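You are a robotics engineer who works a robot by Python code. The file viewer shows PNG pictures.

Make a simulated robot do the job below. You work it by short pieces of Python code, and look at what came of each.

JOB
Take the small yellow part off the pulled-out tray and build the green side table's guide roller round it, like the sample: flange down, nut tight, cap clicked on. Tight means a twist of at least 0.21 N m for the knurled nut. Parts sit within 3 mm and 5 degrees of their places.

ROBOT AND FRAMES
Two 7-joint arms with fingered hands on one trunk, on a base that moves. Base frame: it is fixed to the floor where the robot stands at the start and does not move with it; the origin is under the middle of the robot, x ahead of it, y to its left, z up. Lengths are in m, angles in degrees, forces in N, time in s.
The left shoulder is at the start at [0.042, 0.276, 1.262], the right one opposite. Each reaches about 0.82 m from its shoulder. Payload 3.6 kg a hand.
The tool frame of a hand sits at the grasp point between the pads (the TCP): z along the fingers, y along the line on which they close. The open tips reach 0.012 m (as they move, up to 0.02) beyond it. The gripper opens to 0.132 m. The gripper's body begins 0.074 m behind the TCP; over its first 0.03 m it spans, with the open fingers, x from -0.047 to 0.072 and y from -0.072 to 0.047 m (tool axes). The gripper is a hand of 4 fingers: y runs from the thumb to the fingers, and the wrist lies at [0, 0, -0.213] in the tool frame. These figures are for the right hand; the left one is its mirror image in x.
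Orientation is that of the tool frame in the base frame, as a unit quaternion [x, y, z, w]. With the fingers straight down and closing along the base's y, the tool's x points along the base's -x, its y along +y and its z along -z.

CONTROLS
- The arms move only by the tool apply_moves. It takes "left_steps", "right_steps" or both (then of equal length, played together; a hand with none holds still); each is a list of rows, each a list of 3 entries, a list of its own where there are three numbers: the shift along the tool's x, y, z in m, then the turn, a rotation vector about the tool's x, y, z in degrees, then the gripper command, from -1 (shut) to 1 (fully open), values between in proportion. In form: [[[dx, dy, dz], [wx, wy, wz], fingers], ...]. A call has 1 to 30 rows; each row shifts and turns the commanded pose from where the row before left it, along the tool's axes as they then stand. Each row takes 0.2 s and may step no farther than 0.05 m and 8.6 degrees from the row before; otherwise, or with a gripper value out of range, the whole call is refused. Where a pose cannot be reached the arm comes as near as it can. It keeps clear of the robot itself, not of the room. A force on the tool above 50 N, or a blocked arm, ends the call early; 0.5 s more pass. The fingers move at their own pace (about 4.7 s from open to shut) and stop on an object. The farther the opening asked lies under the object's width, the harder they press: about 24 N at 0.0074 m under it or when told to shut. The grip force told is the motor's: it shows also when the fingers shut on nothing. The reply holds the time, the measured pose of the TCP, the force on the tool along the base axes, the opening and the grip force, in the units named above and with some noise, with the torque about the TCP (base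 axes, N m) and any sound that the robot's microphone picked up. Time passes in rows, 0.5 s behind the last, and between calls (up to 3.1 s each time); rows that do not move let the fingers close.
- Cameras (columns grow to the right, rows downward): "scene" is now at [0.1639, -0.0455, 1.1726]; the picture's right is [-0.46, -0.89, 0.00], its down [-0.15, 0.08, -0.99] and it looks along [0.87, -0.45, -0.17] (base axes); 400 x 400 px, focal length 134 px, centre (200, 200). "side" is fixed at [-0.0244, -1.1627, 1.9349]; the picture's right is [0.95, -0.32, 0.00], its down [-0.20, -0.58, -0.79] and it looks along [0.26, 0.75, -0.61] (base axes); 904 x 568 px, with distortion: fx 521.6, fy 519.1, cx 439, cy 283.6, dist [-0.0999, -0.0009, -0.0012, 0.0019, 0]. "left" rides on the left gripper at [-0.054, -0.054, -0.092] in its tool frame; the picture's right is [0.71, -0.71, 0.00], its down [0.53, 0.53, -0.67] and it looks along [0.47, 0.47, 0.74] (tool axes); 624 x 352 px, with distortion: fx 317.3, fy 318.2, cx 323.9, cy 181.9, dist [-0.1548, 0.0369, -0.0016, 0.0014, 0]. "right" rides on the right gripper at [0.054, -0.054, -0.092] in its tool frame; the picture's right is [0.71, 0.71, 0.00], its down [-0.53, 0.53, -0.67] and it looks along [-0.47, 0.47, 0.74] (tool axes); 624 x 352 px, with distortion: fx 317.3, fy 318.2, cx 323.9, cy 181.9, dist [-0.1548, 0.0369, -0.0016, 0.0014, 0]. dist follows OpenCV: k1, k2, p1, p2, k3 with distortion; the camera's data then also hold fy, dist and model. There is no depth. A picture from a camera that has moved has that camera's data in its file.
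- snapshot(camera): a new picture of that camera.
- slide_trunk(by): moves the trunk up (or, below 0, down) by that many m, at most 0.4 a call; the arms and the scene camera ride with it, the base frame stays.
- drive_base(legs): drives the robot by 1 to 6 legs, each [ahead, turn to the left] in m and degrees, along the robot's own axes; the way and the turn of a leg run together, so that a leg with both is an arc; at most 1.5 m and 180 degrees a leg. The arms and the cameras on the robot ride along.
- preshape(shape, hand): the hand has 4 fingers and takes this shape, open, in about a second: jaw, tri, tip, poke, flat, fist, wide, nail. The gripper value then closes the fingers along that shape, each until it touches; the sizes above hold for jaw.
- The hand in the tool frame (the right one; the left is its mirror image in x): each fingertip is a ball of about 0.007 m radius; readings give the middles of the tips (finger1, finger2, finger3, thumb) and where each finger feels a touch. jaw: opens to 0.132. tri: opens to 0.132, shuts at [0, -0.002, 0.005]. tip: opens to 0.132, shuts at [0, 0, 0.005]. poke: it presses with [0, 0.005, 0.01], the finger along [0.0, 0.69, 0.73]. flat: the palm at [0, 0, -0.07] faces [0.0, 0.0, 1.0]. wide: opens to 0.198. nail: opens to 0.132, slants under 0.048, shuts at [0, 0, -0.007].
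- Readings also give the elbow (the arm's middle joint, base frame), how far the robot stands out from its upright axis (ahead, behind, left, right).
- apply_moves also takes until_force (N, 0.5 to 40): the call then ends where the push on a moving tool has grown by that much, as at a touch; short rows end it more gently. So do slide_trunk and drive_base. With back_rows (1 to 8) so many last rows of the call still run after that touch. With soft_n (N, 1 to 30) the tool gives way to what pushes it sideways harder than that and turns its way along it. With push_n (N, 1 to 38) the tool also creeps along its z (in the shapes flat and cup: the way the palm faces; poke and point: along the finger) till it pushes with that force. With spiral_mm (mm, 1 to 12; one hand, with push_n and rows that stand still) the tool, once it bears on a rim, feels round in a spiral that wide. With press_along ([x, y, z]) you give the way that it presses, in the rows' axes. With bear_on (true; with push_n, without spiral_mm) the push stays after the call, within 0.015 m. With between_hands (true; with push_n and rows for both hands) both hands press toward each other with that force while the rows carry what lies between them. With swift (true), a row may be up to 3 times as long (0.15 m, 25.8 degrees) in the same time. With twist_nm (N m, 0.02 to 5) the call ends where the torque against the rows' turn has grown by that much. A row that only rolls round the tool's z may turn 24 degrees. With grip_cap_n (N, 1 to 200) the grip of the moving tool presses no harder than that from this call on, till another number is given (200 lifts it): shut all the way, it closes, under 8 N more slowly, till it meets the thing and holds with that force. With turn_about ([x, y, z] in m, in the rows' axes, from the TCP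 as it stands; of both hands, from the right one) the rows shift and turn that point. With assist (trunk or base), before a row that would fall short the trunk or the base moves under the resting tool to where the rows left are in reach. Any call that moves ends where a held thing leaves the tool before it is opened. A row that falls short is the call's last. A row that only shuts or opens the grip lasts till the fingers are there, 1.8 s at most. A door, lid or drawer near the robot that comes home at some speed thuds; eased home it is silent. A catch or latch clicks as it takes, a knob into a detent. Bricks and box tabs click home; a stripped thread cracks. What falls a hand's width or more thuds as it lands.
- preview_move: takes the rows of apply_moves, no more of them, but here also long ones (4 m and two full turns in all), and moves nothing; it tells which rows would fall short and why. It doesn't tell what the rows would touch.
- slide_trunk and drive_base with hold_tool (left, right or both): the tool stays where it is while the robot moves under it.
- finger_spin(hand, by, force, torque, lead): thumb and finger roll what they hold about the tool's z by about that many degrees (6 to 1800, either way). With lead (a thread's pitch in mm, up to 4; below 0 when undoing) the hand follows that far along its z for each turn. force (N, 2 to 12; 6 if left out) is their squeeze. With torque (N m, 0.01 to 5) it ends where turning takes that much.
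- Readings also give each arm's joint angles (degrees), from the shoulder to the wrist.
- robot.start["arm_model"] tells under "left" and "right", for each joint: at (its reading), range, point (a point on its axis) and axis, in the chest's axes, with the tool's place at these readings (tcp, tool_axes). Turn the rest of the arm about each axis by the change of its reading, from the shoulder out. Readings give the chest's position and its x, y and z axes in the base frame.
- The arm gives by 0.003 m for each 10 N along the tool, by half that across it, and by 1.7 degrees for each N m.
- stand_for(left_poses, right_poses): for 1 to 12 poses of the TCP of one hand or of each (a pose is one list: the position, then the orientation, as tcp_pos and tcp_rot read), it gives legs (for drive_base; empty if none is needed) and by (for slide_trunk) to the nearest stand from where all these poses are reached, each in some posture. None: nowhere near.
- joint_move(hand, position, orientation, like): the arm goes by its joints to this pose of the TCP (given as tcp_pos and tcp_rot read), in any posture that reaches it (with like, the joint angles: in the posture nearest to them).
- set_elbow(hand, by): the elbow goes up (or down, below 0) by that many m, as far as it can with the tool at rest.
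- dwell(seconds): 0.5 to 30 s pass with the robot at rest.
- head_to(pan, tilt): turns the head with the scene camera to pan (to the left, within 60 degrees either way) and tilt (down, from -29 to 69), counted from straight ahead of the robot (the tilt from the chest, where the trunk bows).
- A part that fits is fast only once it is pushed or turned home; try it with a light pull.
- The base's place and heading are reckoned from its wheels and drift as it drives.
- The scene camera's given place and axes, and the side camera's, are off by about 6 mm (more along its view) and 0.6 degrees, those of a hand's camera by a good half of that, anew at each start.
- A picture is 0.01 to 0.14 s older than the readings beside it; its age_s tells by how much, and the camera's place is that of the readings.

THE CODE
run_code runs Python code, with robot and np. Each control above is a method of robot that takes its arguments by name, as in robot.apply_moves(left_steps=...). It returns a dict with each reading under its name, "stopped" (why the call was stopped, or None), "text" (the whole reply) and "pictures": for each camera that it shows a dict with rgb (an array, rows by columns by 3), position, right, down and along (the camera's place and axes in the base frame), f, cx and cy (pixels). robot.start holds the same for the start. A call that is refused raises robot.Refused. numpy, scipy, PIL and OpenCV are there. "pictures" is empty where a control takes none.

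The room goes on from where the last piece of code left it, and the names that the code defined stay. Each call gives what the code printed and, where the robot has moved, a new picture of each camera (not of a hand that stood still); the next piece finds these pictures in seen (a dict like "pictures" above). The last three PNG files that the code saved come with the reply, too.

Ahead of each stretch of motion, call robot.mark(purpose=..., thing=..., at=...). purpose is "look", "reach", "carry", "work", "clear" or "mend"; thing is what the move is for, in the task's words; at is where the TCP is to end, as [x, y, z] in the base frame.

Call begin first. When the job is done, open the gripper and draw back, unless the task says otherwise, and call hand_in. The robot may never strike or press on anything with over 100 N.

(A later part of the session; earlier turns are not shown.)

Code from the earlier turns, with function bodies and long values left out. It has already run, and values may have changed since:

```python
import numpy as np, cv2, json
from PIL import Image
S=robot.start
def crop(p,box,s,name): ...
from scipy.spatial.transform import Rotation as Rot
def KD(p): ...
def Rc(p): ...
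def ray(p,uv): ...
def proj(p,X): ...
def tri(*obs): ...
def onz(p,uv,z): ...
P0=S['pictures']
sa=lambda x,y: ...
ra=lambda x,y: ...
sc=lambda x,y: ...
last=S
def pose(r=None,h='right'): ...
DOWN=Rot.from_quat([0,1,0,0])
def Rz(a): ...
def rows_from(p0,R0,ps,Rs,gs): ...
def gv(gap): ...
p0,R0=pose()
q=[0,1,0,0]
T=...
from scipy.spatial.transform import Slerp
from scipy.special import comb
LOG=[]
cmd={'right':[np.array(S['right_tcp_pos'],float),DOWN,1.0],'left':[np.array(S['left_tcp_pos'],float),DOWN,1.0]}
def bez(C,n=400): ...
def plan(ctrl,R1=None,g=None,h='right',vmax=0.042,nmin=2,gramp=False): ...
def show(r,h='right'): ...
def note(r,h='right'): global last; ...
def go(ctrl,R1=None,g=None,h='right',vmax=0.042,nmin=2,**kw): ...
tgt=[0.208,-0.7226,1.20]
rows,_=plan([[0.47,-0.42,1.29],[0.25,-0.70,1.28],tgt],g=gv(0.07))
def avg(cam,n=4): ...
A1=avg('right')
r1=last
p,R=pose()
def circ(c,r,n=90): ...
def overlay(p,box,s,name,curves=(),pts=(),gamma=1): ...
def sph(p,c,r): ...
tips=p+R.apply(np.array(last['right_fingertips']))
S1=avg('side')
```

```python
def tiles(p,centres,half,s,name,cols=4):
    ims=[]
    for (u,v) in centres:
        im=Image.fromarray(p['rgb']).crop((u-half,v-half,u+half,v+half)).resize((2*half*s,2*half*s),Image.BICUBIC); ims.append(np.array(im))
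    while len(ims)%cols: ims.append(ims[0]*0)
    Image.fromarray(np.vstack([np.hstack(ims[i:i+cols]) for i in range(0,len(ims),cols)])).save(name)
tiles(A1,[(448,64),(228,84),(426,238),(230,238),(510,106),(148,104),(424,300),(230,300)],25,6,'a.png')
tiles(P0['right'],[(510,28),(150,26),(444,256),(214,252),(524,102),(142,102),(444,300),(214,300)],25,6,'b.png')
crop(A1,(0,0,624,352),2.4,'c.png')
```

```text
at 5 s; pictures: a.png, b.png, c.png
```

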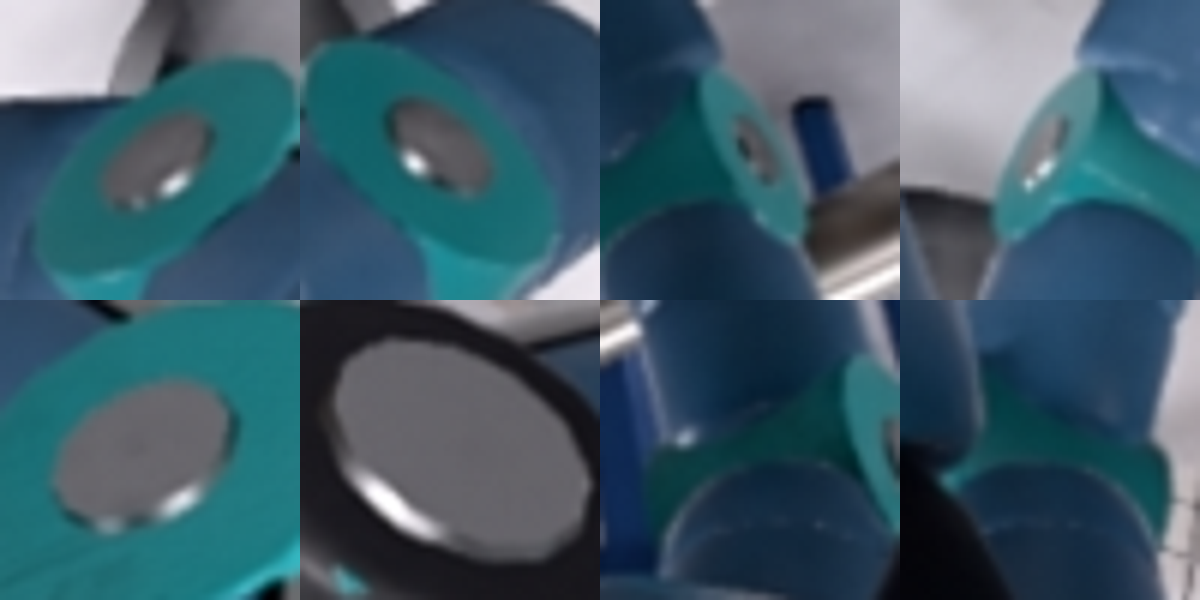

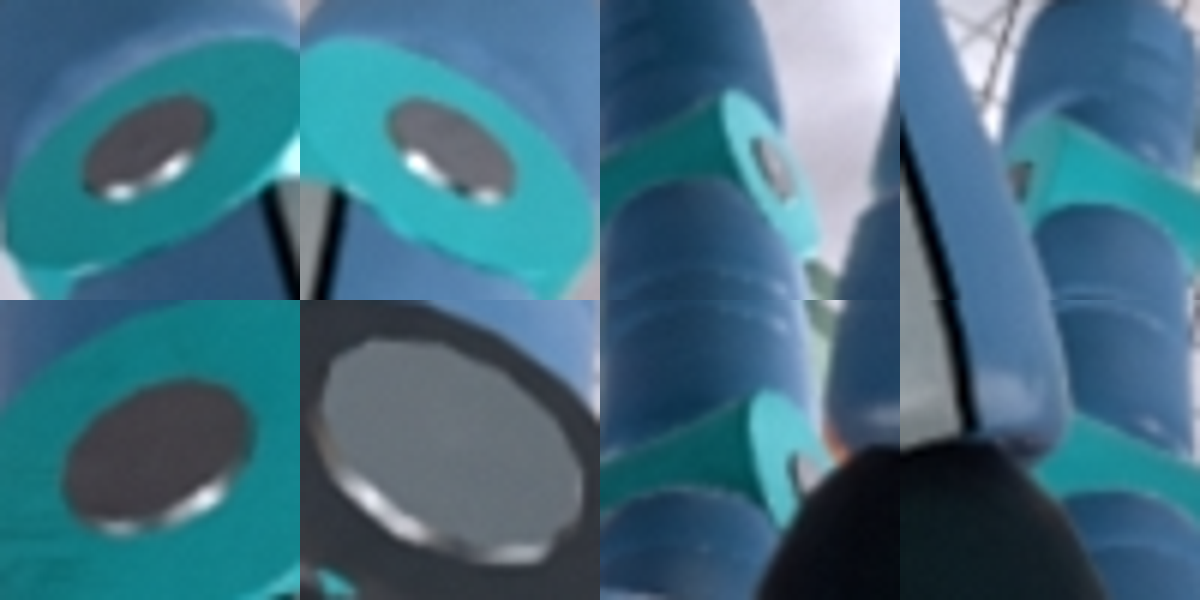

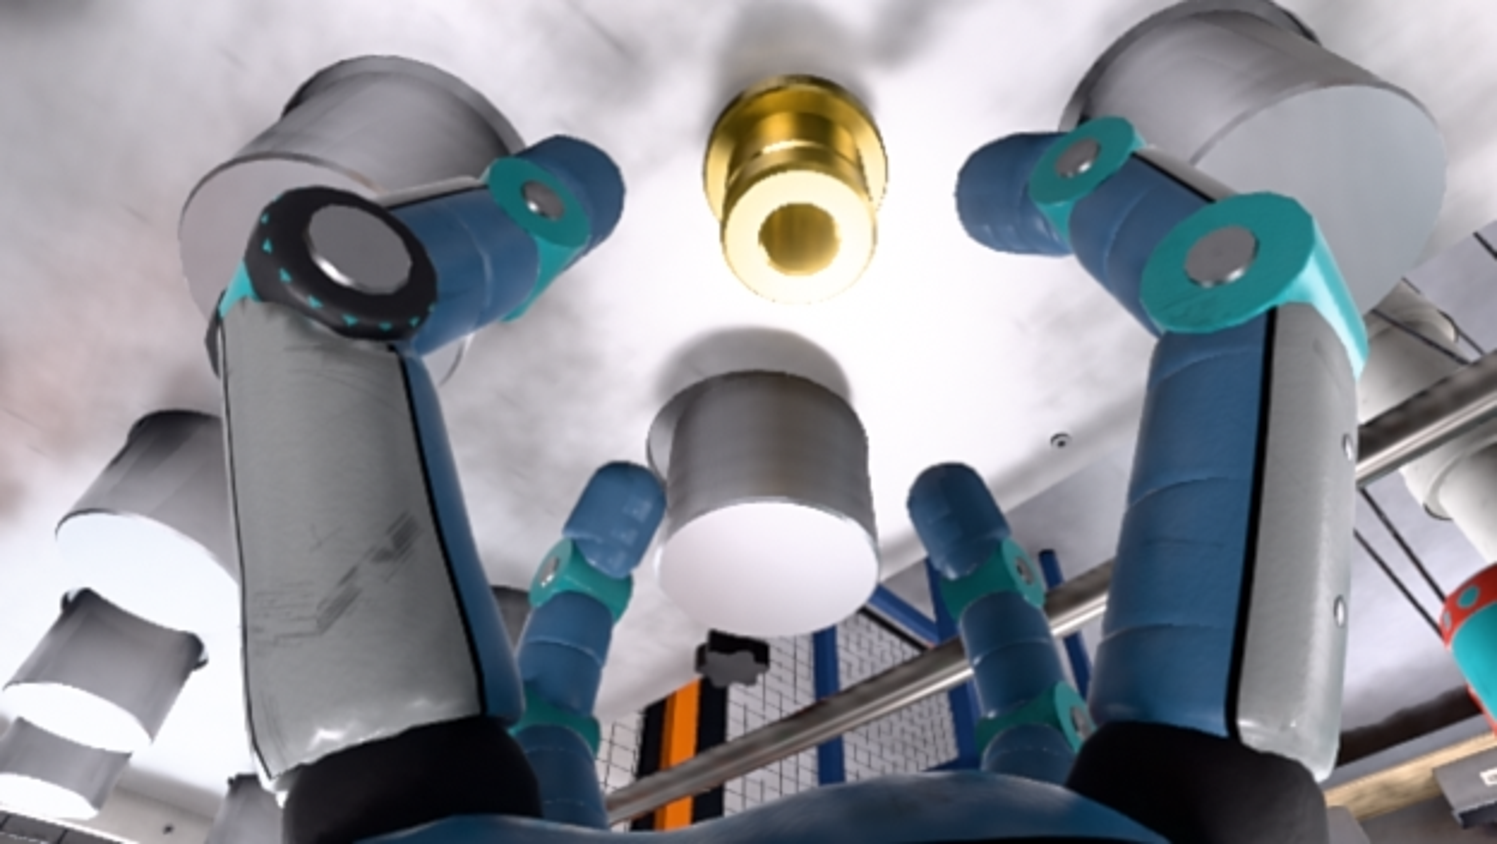

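```python
from scipy.optimize import least_squares
from scipy.ndimage import map_coordinates, gaussian_filter
Rn=np.array([[0.7071,0.7071,0],[-0.5255,0.5255,-0.6691],[-0.4731,0.4731,0.7432]]).T
Rn=Rot.from_matrix(Rn); tn=np.array([0.054,-0.054,-0.092])
INTR={k:A1[k] for k in ('f','fy','cx','cy','dist')}
def toolcam(x):
    M=(Rn*Rot.from_rotvec(x[3:6],degrees=True)).as_matrix()
    return dict(INTR,position=tn+x[:3]/1000,right=M[:,0],down=M[:,1],along=M[:,2])
tl=lambda c,X,Y:(c[0]-25+(X%300)/6,c[1]-25+(Y%300)/6)
pinsA=[tl((448,64),157,160),tl((426,238),757,150),tl((230,238),1044,152)]
pinsA2=[tl((510,106),144,452),(1078/2.4,722/2.4)]
pins0=[tl((510,28),147,145),tl((444,256),774,169),tl((214,252),1019,184)]
pins02=[tl((524,102),158,453),tl((444,300),806,480)]
a4=lambda X,Y:(200+X/4,10+Y/4)
edgesA={0:[a4(793,290),a4(797,255),a4(820,215),a4(800,328),a4(850,195)],3:[a4(242,280),a4(235,245),a4(210,212),a4(170,192),a4(238,310)],
1:[a4(712,800),a4(720,765),a4(745,742),a4(785,731)],2:[a4(310,795),a4(302,763),a4(275,738),a4(240,729)]}
dirs=np.array([[1,0,0],[0,1,0],[-1,0,0],[0,-1,0.]]); sides=np.array([[0,-1,0],[1,0,0],[0,-1,0],[1,0,0.]])
def res(x):
    c=toolcam(x);o=[]
    for i,es in edgesA.items():
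        T=dirs[i]*0.0413+[0,0,0.005]
        for e in es:
            a,d=ray(c,e); o.append((np.linalg.norm(np.cross(T-a,d))*1000-x[6])/0.4)
    for pins,(r,z,w) in ((pinsA,(x[7],x[8],x[9])),(pins0,(x[10],x[11],x[9])),(pinsA2,(x[12],x[13],x[14])),(pins02,(x[15],x[16],x[14]))):
        for i,uv in enumerate(pins):
            o+=list((proj(c,(dirs[i]*r+sides[i]*w+[0,0,z])/1000)[0]-uv)/0.7)
    o+=list(x[:3]/3.5)+list(x[3:6]/0.35)+[(x[6]-7)/0.4]
    return np.array(o)
f=least_squares(res,np.r_[np.zeros(6),7,50,-10,9,75,-15,65,-30,10,70,-40])
print(f.x,f.fun.round(1),np.sqrt(np.diag(np.linalg.inv(f.jac.T@f.jac))))
CAL=f.x[:6].copy()
def fix(p,cal=None):
    cal=CAL if cal is None else cal
    Rt=Rot.from_matrix(Rc(p))*Rn.inv(); pt=np.array(p['position'])-Rt.apply(tn)
    c=toolcam(cal); q=dict(p); q['position']=pt+Rt.apply(c['position'])
    for k in ('right','down','along'): q[k]=Rt.apply(c[k])
    q['tcp']=pt;q['Rt']=Rt
    return q
F1=fix(A1); print(F1['tcp'],fix(P0['right'])['tcp'])
b9=lambda X,Y:(280+X/9,20+Y/9)
top=[b9(198,715),b9(755,700),b9(480,459),b9(480,952),b9(270,535),b9(680,530)]
fl=[b9(116,470),b9(811,450),b9(470,100),b9(200,235),b9(700,190)]
def fitc(p,uvs,z):
    X=np.array([onz(p,u,z)[:2] for u in uvs]); A=np.c_[2*X,np.ones(len(X))]; s=np.linalg.lstsq(A,(X**2).sum(1),rcond=None)[0]
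    r=np.sqrt(s[2]+s[0]**2+s[1]**2); return np.r_[s[:2],z,2*r,np.std(np.linalg.norm(X-s[:2],axis=1))]
for z in (1.13,1.135,1.14,1.145): print(fitc(F1,top,z))
for z in (1.095,1.10,1.105,1.11): print(fitc(F1,fl,z))
```

```text
[ -4.9061   2.6017   4.2683  -0.2362  -0.0621   0.0045   7.5037  50.3075
  -9.3206   6.6425  66.5253 -11.8754  54.4649 -35.6623   6.6309  57.0644
 -37.0656] [ 0.1  0.5  0.8  0.3  0.6  0.1  0.6  0.4 -0.1 -0.2  0.2  0.2 -0.7 -0.7
 -0.4 -0.  -0.3 -0.2  0.9  0.5  0.  -0.2  0.6 -0.6 -0.5 -0.1  0.2 -1.
 -1.   1.2  0.4  0.3 -0.5 -0.5 -0.8 -0.8 -0.2  1.7 -1.4  0.7  1.2 -0.7
 -0.2  0.   1.3] [0.4873 0.382  0.8859 0.198  0.1832 0.1024 0.1978 0.3463 0.5078 0.1636
 0.4389 0.5112 0.3638 0.5953 0.2046 0.3755 0.6015]
[ 0.2062 -0.7241  1.2015] [ 0.4095 -0.0914  1.2952]
[ 0.2125 -0.7131  1.13    0.0341  0.0002]
[ 0.2108 -0.715   1.135   0.033   0.0002]
[ 0.209  -0.717   1.14    0.0319  0.0002]
[ 0.2073 -0.7189  1.145   0.0309  0.0002]
[ 0.2108 -0.7146  1.095   0.0491  0.0003]
[ 0.2095 -0.7162  1.1     0.0479  0.0003]
[ 0.2081 -0.7178  1.105   0.0466  0.0002]
[ 0.2067 -0.7194  1.11    0.0453  0.0002]
at 5 s; pictures: none, as the robot has not moved
```

```python
print(fix(r1['pictures']['right'])['tcp'] if 'right' in r1['pictures'] else None)
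robot.mark(purpose='reach',thing='small yellow part',at=[0.210,-0.716,1.134])
r=go([[0.210,-0.716,1.185],[0.210,-0.716,1.162]],vmax=0.015)
A2=avg('right');F2=fix(A2);print(F2['tcp'],fix(r['pictures']['right'])['tcp'])
overlay(F2,(240,30,420,230),5,'a.png',[proj(F2,circ([0.209,-0.717,1.14],0.016)),proj(F2,circ([0.2095,-0.7162,1.10],0.024))])
```

```text
None
stopped: None
t: 6.5
right_tcp_pos: [0.2094, -0.7158, 1.1631]
right_tcp_rot: [0.0, 1.0, 0.001, -0.002]
right_wrist_force: [0.2, 0.2, -0.9]
right_moment: [0.02, 0.0, 0.01]
right_finger_gap: 0.0689
right_grasp_force: 0.1
right_shape: jaw
right_fingertips: [[0.0405, -0.0002, 0.0052], [-0.0004, 0.0418, 0.0052], [-0.0411, 0.0002, 0.0045], [-0.0005, -0.0415, 0.0057]]
right_joint angles: [90.5, 127.4, -93.4, 84.4, 105.8, -94.2, -115.6]
right_elbow: [-0.0357, -0.5658, 1.3495]
right joints allow a turn about the tool's z of: [290.0, -50.0]
trunk travel left (down, up): [-0.517, 0.159]
robot x, y, heading: [-0.0014, 0.0014, -0.1]
stands out: [0.542, 0.251, 0.548, 0.794]
chest position: [0.0025, -0.0004, 1.2398]
Traceback (most recent call last):
  File "code9", line 5, in <module>
    A2=avg('right');F2=fix(A2);print(F2['tcp'],fix(r['pictures']['right'])['tcp'])
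                                                   ~~~~~~~~~~~~~^^^^^^^^^
KeyError: 'right'
at 7 s; pictures: scene, right, side
```

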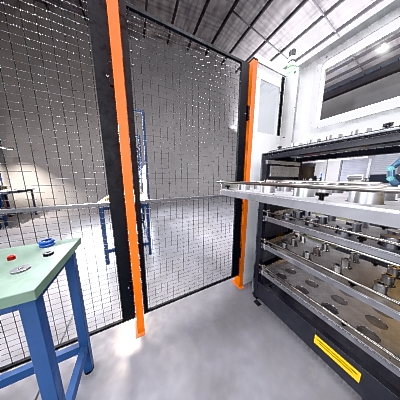

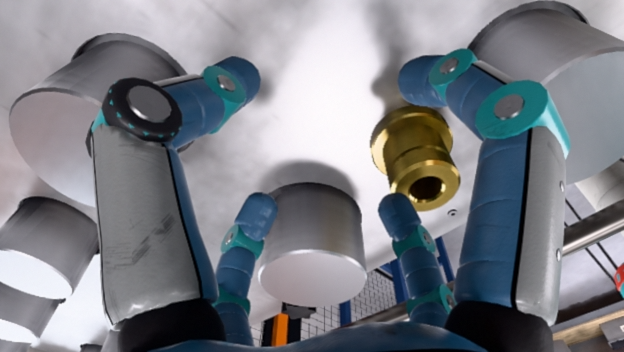

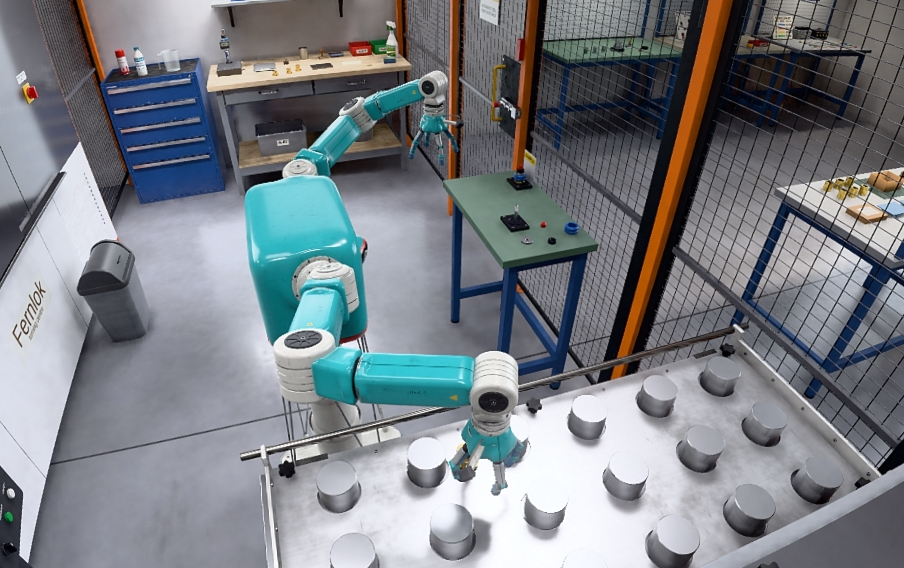

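```python
A2=avg('right');F2=fix(A2);print(F2['tcp'])
print(np.abs(A2['rgb'].astype(float)-seen['right']['rgb'])[100:215,365:465].mean())
crop(A2,(360,95,475,220),8,'a.png')
crop(A2,(240,150,390,340),5,'b.png')
crop(A1,(240,120,390,310),5,'c.png')
```

```text
[ 0.208  -0.716   1.1636]
2.6592753623188408
at 7 s; pictures: a.png, b.png, c.png
```

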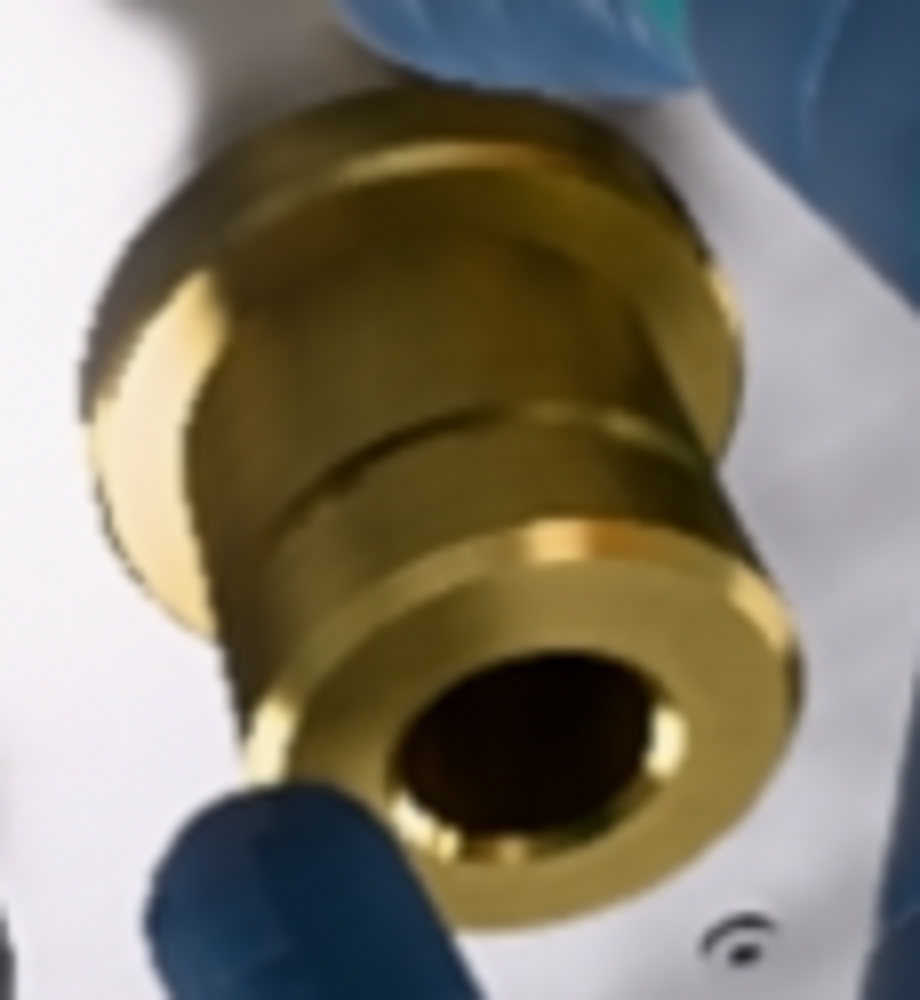

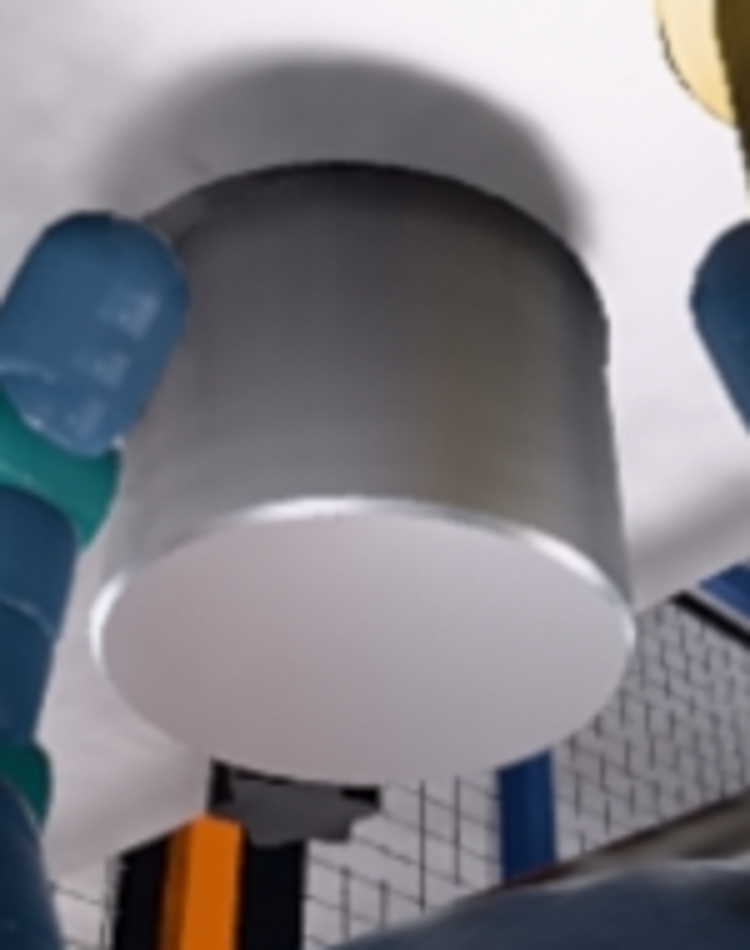

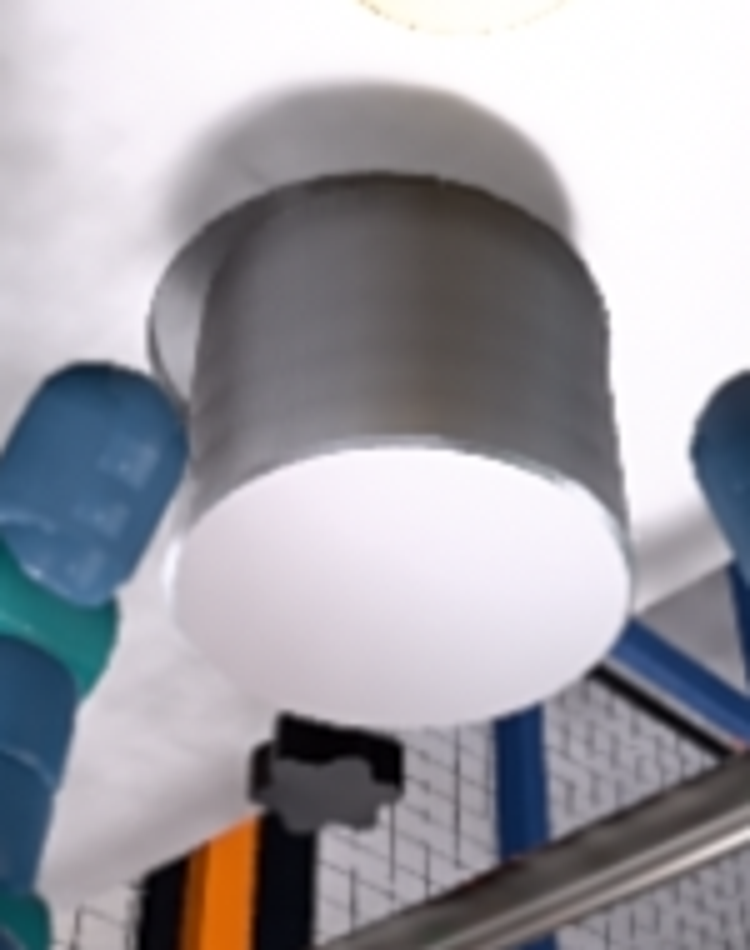

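```python
a8=lambda X,Y:(360+X/8,95+Y/8)
print('screw',*tri((F2,a8(744,953)),(F1,a4(969,698))),*tri((F2,a8(744,953)),(F1,a4(969,698)),(P0['side'],(400+290/5,380+246/5))))
top2=[a8(290,770),a8(330,670),a8(440,590),a8(580,560),a8(720,595),a8(785,690),a8(720,830),a8(600,908),a8(490,930)]
fl2=[a8(80,400),a8(110,280),a8(200,170),a8(350,92),a8(640,150),a8(700,235)]
for z in (1.135,1.14,1.145): print(fitc(F2,top2,z))
for z in (1.095,1.10,1.105): print(fitc(F2,fl2,z))
c2=[(240+x/5,150+y/5) for x,y in [(90,635),(636,635),(360,500),(370,784),(180,540),(560,550)]]
c1=[(240+x/5,120+y/5) for x,y in [(165,585),(635,585),(400,438),(400,728),(250,470),(560,480)]]
for z in (1.135,1.14,1.145,1.15): print(fitc(F2,c2,z),fitc(F1,c1,z))
sd=lambda X,Y:(400+X/5,380+Y/5)
for c in [(556,245),(133,365),(258,710),(738,572)]: print(onz(P0['side'],sd(*c),1.143))
c3=[(x/2.4,y/2.4) for x,y in [(1215,150),(1270,100),(1340,84),(1410,105),(1445,170),(1420,250)]]
print(fitc(F1,c3,1.143))
```

```text
screw [ 0.2096 -0.5892  1.1066] [0.0002, 0.0002] [ 0.206  -0.6004  1.1164] [0.0007, 0.001, 0.0009]
[ 0.2001 -0.6517  1.135   0.0325  0.0002]
[ 0.1983 -0.6566  1.14    0.0311  0.0002]
[ 0.1966 -0.6616  1.145   0.0297  0.0002]
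[ 0.1993 -0.6543  1.095   0.0477  0.0001]
[ 0.198  -0.6579  1.1     0.0461  0.0001]
[ 0.1967 -0.6616  1.105   0.0446  0.0001]
[ 0.3074 -0.6305  1.135   0.0773  0.0004] [ 0.3019 -0.6353  1.135   0.0741  0.0001]
[ 0.301  -0.6364  1.14    0.0739  0.0004] [ 0.2972 -0.6398  1.14    0.0717  0.0001]
[ 0.2946 -0.6422  1.145   0.0706  0.0004] [ 0.2925 -0.6444  1.145   0.0693  0.0001]
[ 0.2882 -0.6481  1.15    0.0673  0.0004] [ 0.2879 -0.6489  1.15    0.0669  0.0001]
[ 0.29   -0.6507  1.143 ]
[ 0.1273 -0.6495  1.143 ]
[ 0.125  -0.7852  1.143 ]
[ 0.2911 -0.7921  1.143 ]
[ 0.1256 -0.6418  1.143   0.0672  0.0007]
at 7 s; pictures: none, as the robot has not moved
```

```python
robot.mark(purpose='reach',thing='small yellow part',at=[0.199,-0.659,1.137])
r=go([[0.209,-0.712,1.185],[0.199,-0.659,1.185],[0.199,-0.659,1.166]],R1=Rz(35),g=gv(0.058),vmax=0.02)
A3=avg('right');F3=fix(A3);print(F3['tcp'])
overlay(F3,(240,30,420,230),5,'a.png',[proj(F3,circ([0.1975,-0.659,1.1425],0.0152)),proj(F3,circ([0.1975,-0.659,1.1015],0.0228))])
```

```text
stopped: None
t: 8.5
right_tcp_pos: [0.199, -0.6599, 1.1665]
right_tcp_rot: [-0.3, 0.954, -0.001, -0.002]
right_wrist_force: [-0.4, -0.1, 0.3]
right_moment: [0.02, 0.01, 0.0]
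right_finger_gap: 0.057
right_grasp_force: 0.1
right_shape: jaw
right_fingertips: [[0.0345, -0.0003, 0.005], [0.0002, 0.0345, 0.0046], [-0.0347, -0.0004, 0.0061], [0.0006, -0.0348, 0.0045]]
right_joint angles: [93.6, 133.5, -91.4, 100.0, 105.4, -96.5, -140.0]
right_elbow: [-0.0706, -0.5574, 1.3435]
right joints allow a turn about the tool's z of: [320.0, -30.0]
trunk travel left (down, up): [-0.517, 0.159]
robot x, y, heading: [-0.0014, 0.0014, -0.1]
stands out: [0.542, 0.252, 0.549, 0.764]
chest position: [0.0025, -0.0003, 1.2393]
[ 0.1974 -0.6608  1.1677]
at 9 s; pictures: scene, right, side, a.png
```

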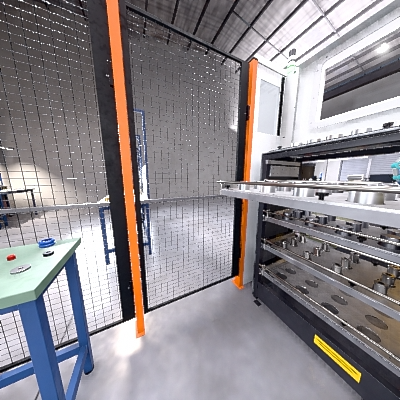

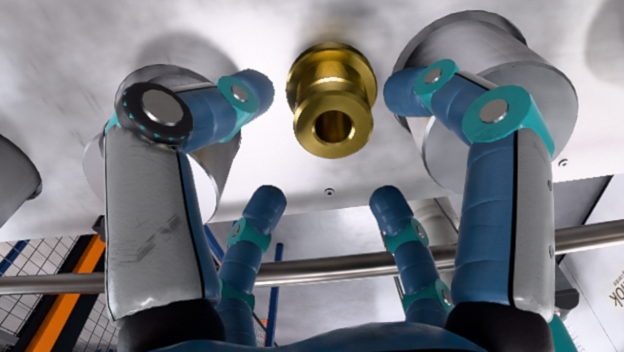

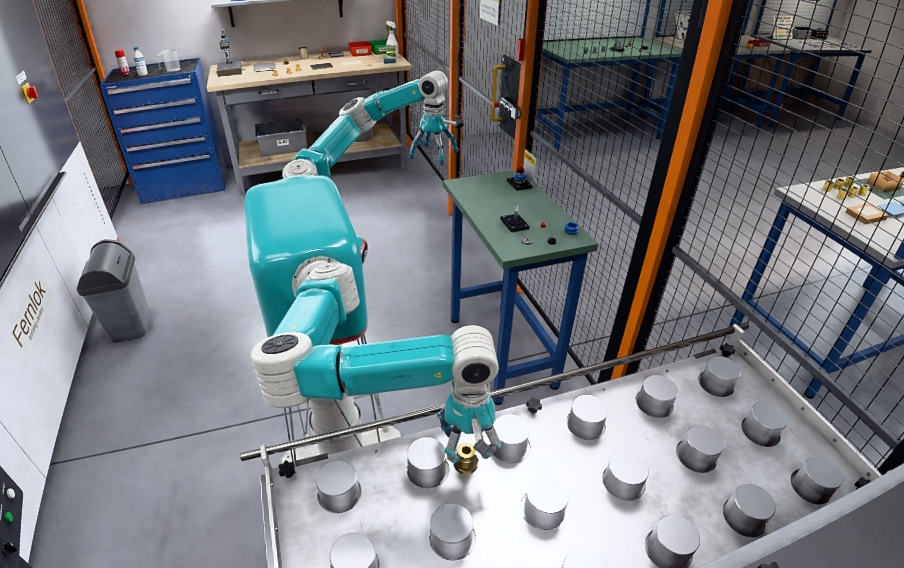

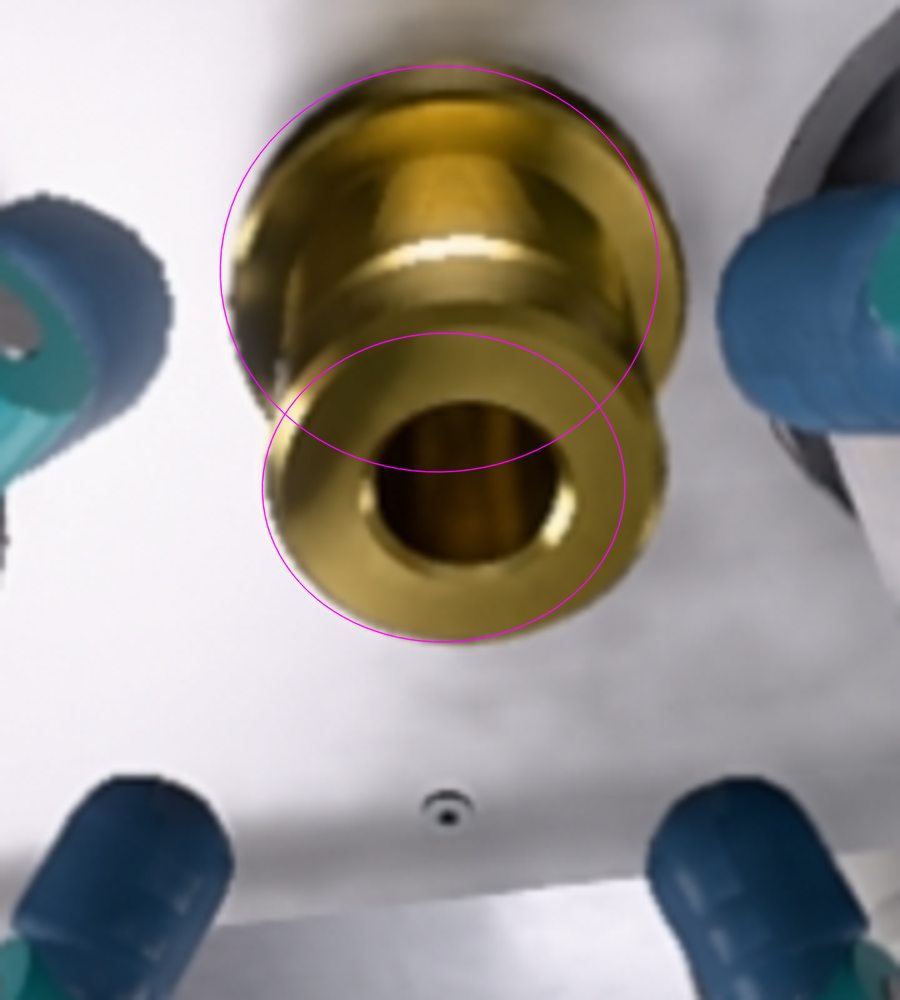

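```python
a5=lambda X,Y:(240+X/5,30+Y/5)
top3=[a5(465,324),a5(285,490),a5(648,485),a5(462,644),a5(340,370),a5(590,372),a5(340,605),a5(590,603)]
fl3=[a5(455,62),a5(300,118),a5(610,118),a5(245,205),a5(668,205)]
for z in (1.14,1.143,1.146,1.149): print(fitc(F2,top2,z),fitc(F3,top3,z))
for z in (1.10,1.103,1.106,1.109): print(fitc(F2,fl2,z),fitc(F3,fl3,z))
print('screw',*tri((F2,a8(744,953)),(F1,a4(969,698)),(F3,a5(448,816))))
```

```text
[ 0.1983 -0.6566  1.14    0.0311  0.0002] [ 0.1959 -0.6571  1.14    0.0317  0.0002]
[ 0.1973 -0.6596  1.143   0.0302  0.0002] [ 0.1956 -0.6591  1.143   0.0309  0.0002]
[ 0.1962 -0.6626  1.146   0.0294  0.0002] [ 0.1954 -0.661   1.146   0.03    0.0002]
[ 0.1952 -0.6656  1.149   0.0286  0.0002] [ 0.1951 -0.6629  1.149   0.0292  0.0002]
[ 0.198  -0.6579  1.1     0.0461  0.0001] [ 0.1959 -0.6582  1.1     0.0467  0.0001]
[ 0.1972 -0.6601  1.103   0.0452  0.0001] [ 0.1957 -0.6596  1.103   0.0458  0.0001]
[ 0.1964 -0.6623  1.106   0.0443  0.0001] [ 0.1956 -0.661   1.106   0.0449  0.0001]
[ 0.1957 -0.6644  1.109   0.0434  0.0001] [ 0.1954 -0.6624  1.109   0.044   0.0001]
screw [ 0.2087 -0.5909  1.1086] [0.0007, 0.0003, 0.0009]
at 9 s; pictures: none, as the robot has not moved
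```

```python
def grip(g,n=1,h='right',**kw):
    r=robot.apply_moves(**{h+'_steps':[[[0,0,0],[0,0,0],g]]*n},**kw); cmd[h][2]=g; return note(r,h)
robot.mark(purpose='reach',thing='small yellow part',at=[0.1975,-0.6583,1.137])
rows,end=plan([[0.1975,-0.6583,1.155],[0.1975,-0.6583,1.137]],vmax=0.012)
rows+=[[[0,0,0],[0,0,0],-1]]*2
r=robot.apply_moves(right_steps=rows,grip_cap_n=20); cmd['right']=end; cmd['right'][2]=-1; note(r)
```

```text
stopped: None
t: 11.4
right_tcp_pos: [0.1981, -0.6581, 1.1377]
right_tcp_rot: [-0.299, 0.954, 0.0, -0.002]
right_wrist_force: [-0.4, 0.6, 0.4]
right_mean force: [-0.36, 0.31, 0.17]
right_moment: [-0.01, -0.02, 0.02]
right_finger_gap: 0.0299
right_grasp_force: 14.1
right_shape: jaw
right_fingertips: [[0.023, 0.0001, 0.0045], [-0.0004, 0.0184, 0.0044], [-0.0198, 0.0004, 0.0052], [-0.0001, -0.0221, 0.0053]]
right_touch: [[0.0188, -0.0001, 0.0045], [-0.0007, 0.0162, 0.0034], [-0.0151, -0.0012, 0.0052], [0.0001, -0.0176, 0.0045]]
right_joint angles: [92.4, 134.2, -95.7, 102.5, 104.8, -90.8, -139.6]
right_elbow: [-0.073, -0.5594, 1.3405]
right joints allow a turn about the tool's z of: [320.0, -30.0]
trunk travel left (down, up): [-0.517, 0.159]
robot x, y, heading: [-0.0014, 0.0014, -0.1]
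stands out: [0.542, 0.253, 0.548, 0.763]
chest position: [0.0025, -0.0005, 1.2393]
at 11 s; pictures: scene, right, side
```

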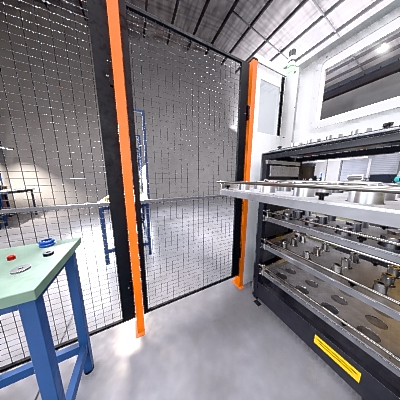

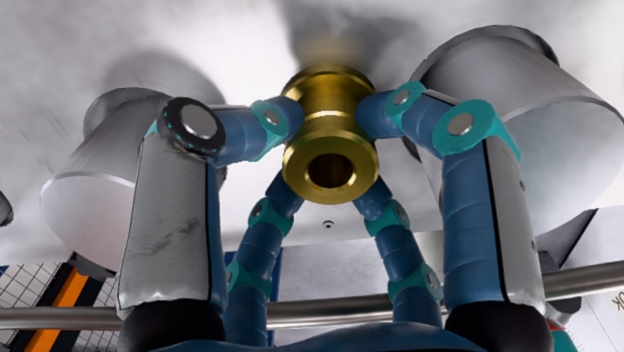

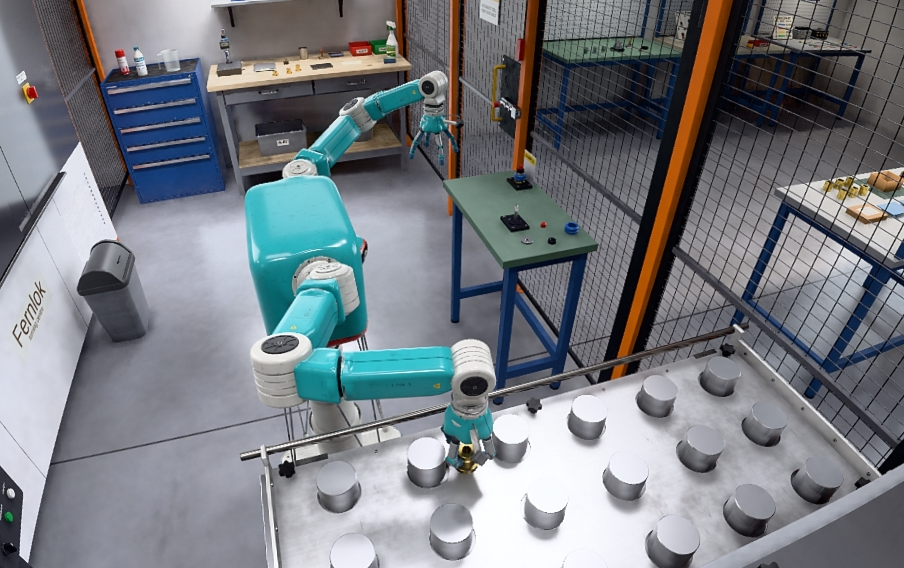

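```python
G0=fix(avg('right'))
ctrl=[[0.1975,-0.6583,1.26],[0.1975,-0.6583,1.30],[0.44,-0.48,1.27],[0.375,-0.10,1.12]]
B=bez([cmd['right'][0]]+ctrl,25); print(B[:16])
rows,_=plan(ctrl,R1=Rz(18)); pv=robot.preview_move(right_steps=rows)['text']; print(len(rows),pv)
if pv.startswith('every row'):
    robot.mark(purpose='carry',thing='small yellow part',at=ctrl[-1])
    r=go(ctrl,R1=Rz(18))
def endpose(legs,x=0,y=0,h=0):
    for d,t in legs:
        for i in range(200):
            h+=t/400; x+=d/200*np.cos(np.radians(h)); y+=d/200*np.sin(np.radians(h)); h+=t/400
    return x,y,h
print(endpose([[0.1,57],[0.57,0],[0.1,-57]]))
```

```text
[[ 0.1975 -0.6583  1.137 ]
 [ 0.1976 -0.6582  1.1566]
 [ 0.198  -0.6579  1.1746]
 [ 0.1992 -0.6569  1.1908]
 [ 0.2014 -0.6551  1.2054]
 [ 0.2048 -0.6521  1.2182]
 [ 0.2096 -0.6478  1.2294]
 [ 0.2158 -0.6417  1.239 ]
 [ 0.2236 -0.6338  1.2468]
 [ 0.233  -0.6238  1.253 ]
 [ 0.2438 -0.6114  1.2574]
 [ 0.2559 -0.5965  1.2601]
 [ 0.2692 -0.5788  1.2611]
 [ 0.2834 -0.5583  1.2602]
 [ 0.2983 -0.5347  1.2576]
 [ 0.3134 -0.5078  1.2531]]
20 every row is in reach
right fingertips at the last pose, as now bent (base frame): [[0.353, -0.107, 1.117], [0.369, -0.082, 1.118], [0.393, -0.094, 1.117], [0.381, -0.121, 1.117]]
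stopped: None
t: 15.9
right_tcp_pos: [0.3774, -0.1001, 1.1215]
right_tcp_rot: [-0.158, 0.987, 0.002, 0.001]
right_wrist_force: [0.7, 1.1, -2.8]
right_moment: [0.01, 0.02, -0.05]
right_finger_gap: 0.0295
right_grasp_force: 19.8
right_shape: jaw
right_fingertips: [[0.0228, 0.0009, 0.005], [-0.0004, 0.0184, 0.0044], [-0.0181, -0.0006, 0.0055], [0.0002, -0.0212, 0.0048]]
right_touch: [[0.0189, -0.0008, 0.0052], [0.0, 0.0156, 0.0038], [-0.0152, -0.001, 0.0043], [0.0, -0.0184, 0.0049]]
right_joint angles: [96.1, 46.2, -73.1, 112.1, 103.6, -88.8, -22.3]
right_elbow: [0.3267, -0.3854, 1.3329]
right joints allow a turn about the tool's z of: [200.0, -150.0]
trunk travel left (down, up): [-0.517, 0.159]
robot x, y, heading: [-0.0014, 0.0014, -0.1]
stands out: [0.542, 0.256, 0.548, 0.443]
chest position: [0.0032, 0.0002, 1.2383]
(np.float64(0.47904892885032585), np.float64(0.5695870951188754), -9.43689570931383e-16)
at 16 s; pictures: scene, right, side
```

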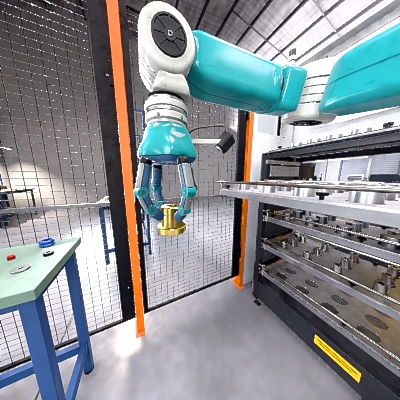

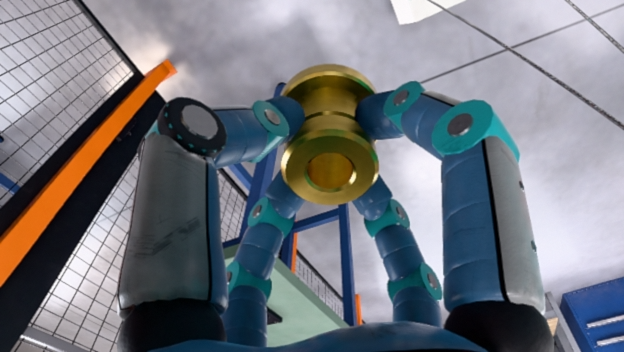

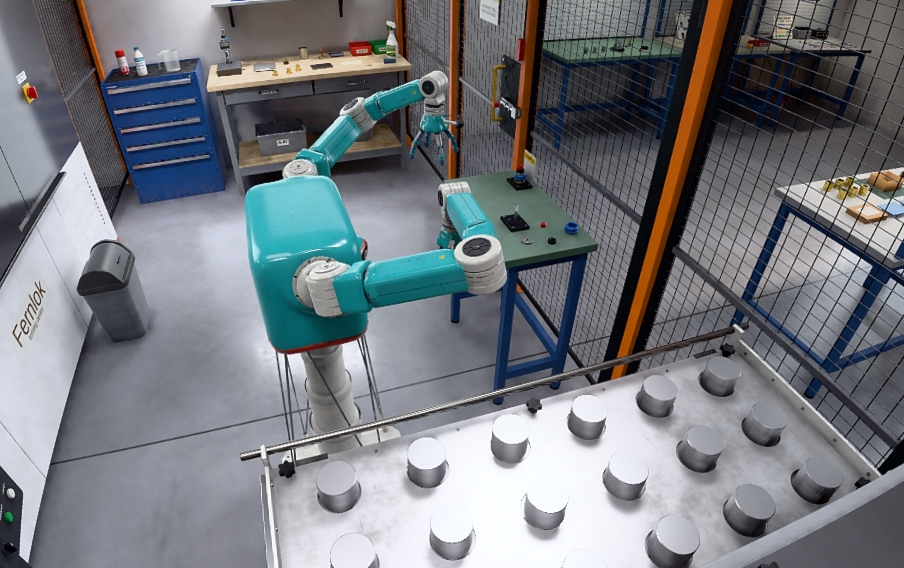

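```python
H0=avg('scene'); rH0=last
robot.mark(purpose='carry',thing='small yellow part',at=[0.856,0.47,1.12])
b0=np.array(last['robot x, y, heading'])
r=note(robot.drive_base(legs=[[0.1,57],[0.57,0],[0.1,-57]]))
b1=np.array(r['robot x, y, heading'])
def ride(b0,b1):
    Q=Rot.from_euler('z',b1[2]-b0[2],degrees=True)
    for h in cmd:
        cmd[h][0]=Q.apply(cmd[h][0]-np.r_[b0[:2],0])+np.r_[b1[:2],0]; cmd[h][1]=Q*cmd[h][1]
ride(b0,b1); print(cmd['right'][0])
robot.mark(purpose='look',thing='sample and guide roller parts',at=cmd['right'][0].tolist())
r=note(robot.head_to(pan=-5,tilt=38))
```

```text
stopped: None
t: 24.8
right_tcp_pos: [0.8434, 0.5048, 1.1206]
right_tcp_rot: [-0.169, 0.986, 0.003, -0.001]
right_wrist_force: [-0.6, 0.1, -3.1]
right_moment: [0.01, -0.02, 0.01]
right_finger_gap: 0.0298
right_grasp_force: 19.9
right_shape: jaw
right_fingertips: [[0.0228, 0.0009, 0.005], [0.0007, 0.0196, 0.005], [-0.0181, -0.0006, 0.0055], [0.0002, -0.0212, 0.0048]]
right_touch: [[0.0186, -0.0015, 0.0052], [0.0, 0.016, 0.0053], [-0.0157, -0.0011, 0.0057], [-0.0005, -0.0175, 0.0052]]
right_joint angles: [96.0, 46.5, -73.0, 112.3, 103.7, -88.8, -21.9]
right_elbow: [0.8002, 0.2174, 1.3355]
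trunk travel left (down, up): [-0.517, 0.159]
robot x, y, heading: [0.4622, 0.5935, 1.6]
stands out: [0.543, 0.256, 0.548, 0.444]
chest position: [0.4668, 0.5942, 1.2388]
[0.8414 0.5033 1.12  ]
stopped: None
t: 26.2
right_tcp_pos: [0.843, 0.5046, 1.1209]
right_tcp_rot: [-0.169, 0.986, 0.003, -0.001]
right_wrist_force: [-0.1, -0.4, -2.2]
right_moment: [0.02, 0.03, 0.0]
right_finger_gap: 0.0297
right_grasp_force: 19.9
right_shape: jaw
right_fingertips: [[0.0228, 0.0009, 0.005], [0.0007, 0.0196, 0.005], [-0.0181, -0.0006, 0.0055], [0.0002, -0.0212, 0.0048]]
right_touch: [[0.0186, -0.001, 0.0047], [-0.0005, 0.0159, 0.0051], [-0.0148, -0.0012, 0.0054], [0.0004, -0.0181, 0.005]]
right_joint angles: [96.0, 46.5, -73.0, 112.2, 103.7, -88.8, -22.0]
right_elbow: [0.8013, 0.22, 1.3373]
trunk travel left (down, up): [-0.517, 0.159]
robot x, y, heading: [0.4622, 0.5936, 1.6]
stands out: [0.543, 0.25, 0.548, 0.444]
chest position: [0.4665, 0.5947, 1.2389]
at 26 s; pictures: scene, right, left, side
```

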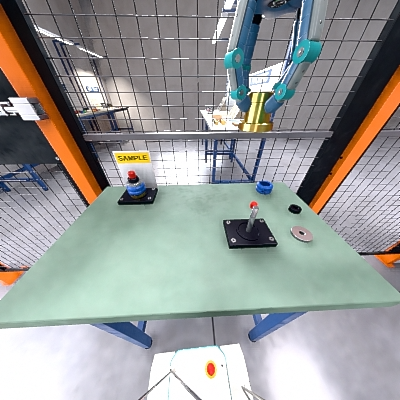

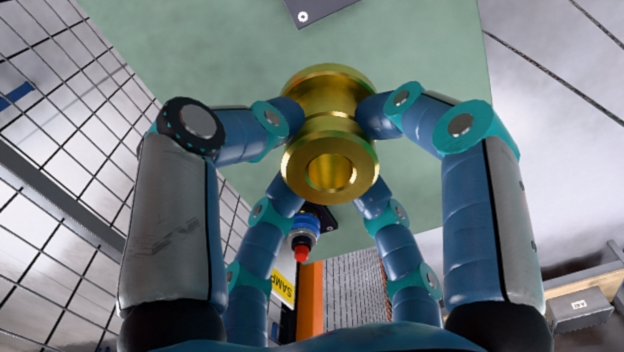

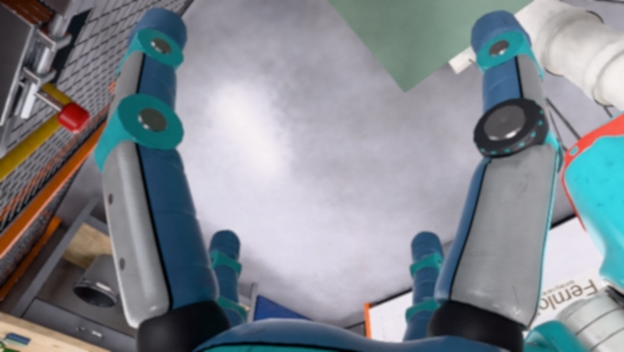

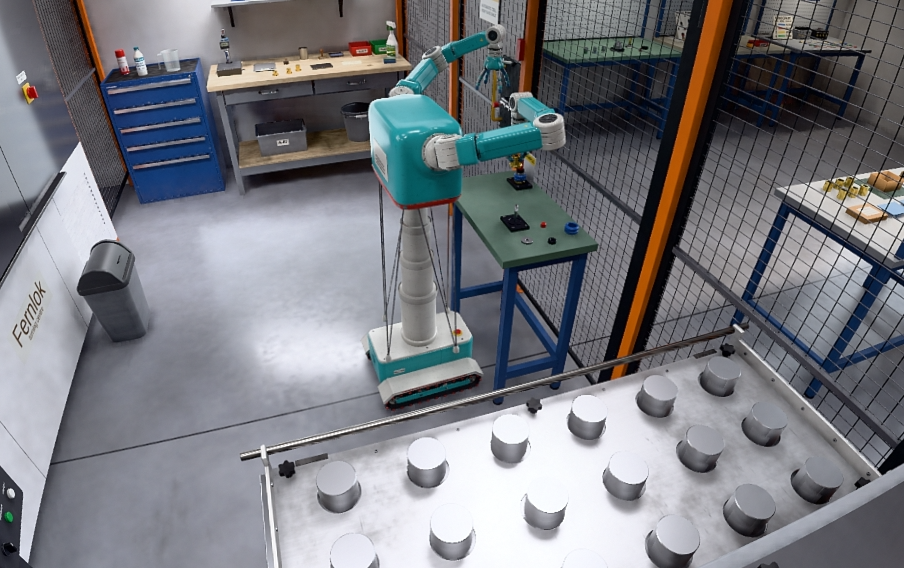

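```python
B1=fix(avg('right',6));H1=avg('scene',6);print(B1['tcp']); print({k:v for k,v in H1.items() if k!='rgb'})
crop(B1,(270,195,350,275),12,'a.png')
crop(H1,(210,170,320,260),10,'b.png')
crop(H1,(105,145,170,210),14,'c.png')
```

```text
[0.8422 0.5042 1.1226]
{'position': array([0.6304, 0.5919, 1.1245]), 'right': array([-0.0563, -0.9984,  0.0001]), 'down': array([-0.6155,  0.0346, -0.7874]), 'along': array([ 0.7861, -0.0444, -0.6164]), 'f': 134.0, 'cx': 200.0, 'cy': 200.0, 'age_s': 0.122, 'spread': array([0., 0., 0.])}
at 26 s; pictures: a.png, b.png, c.png
```

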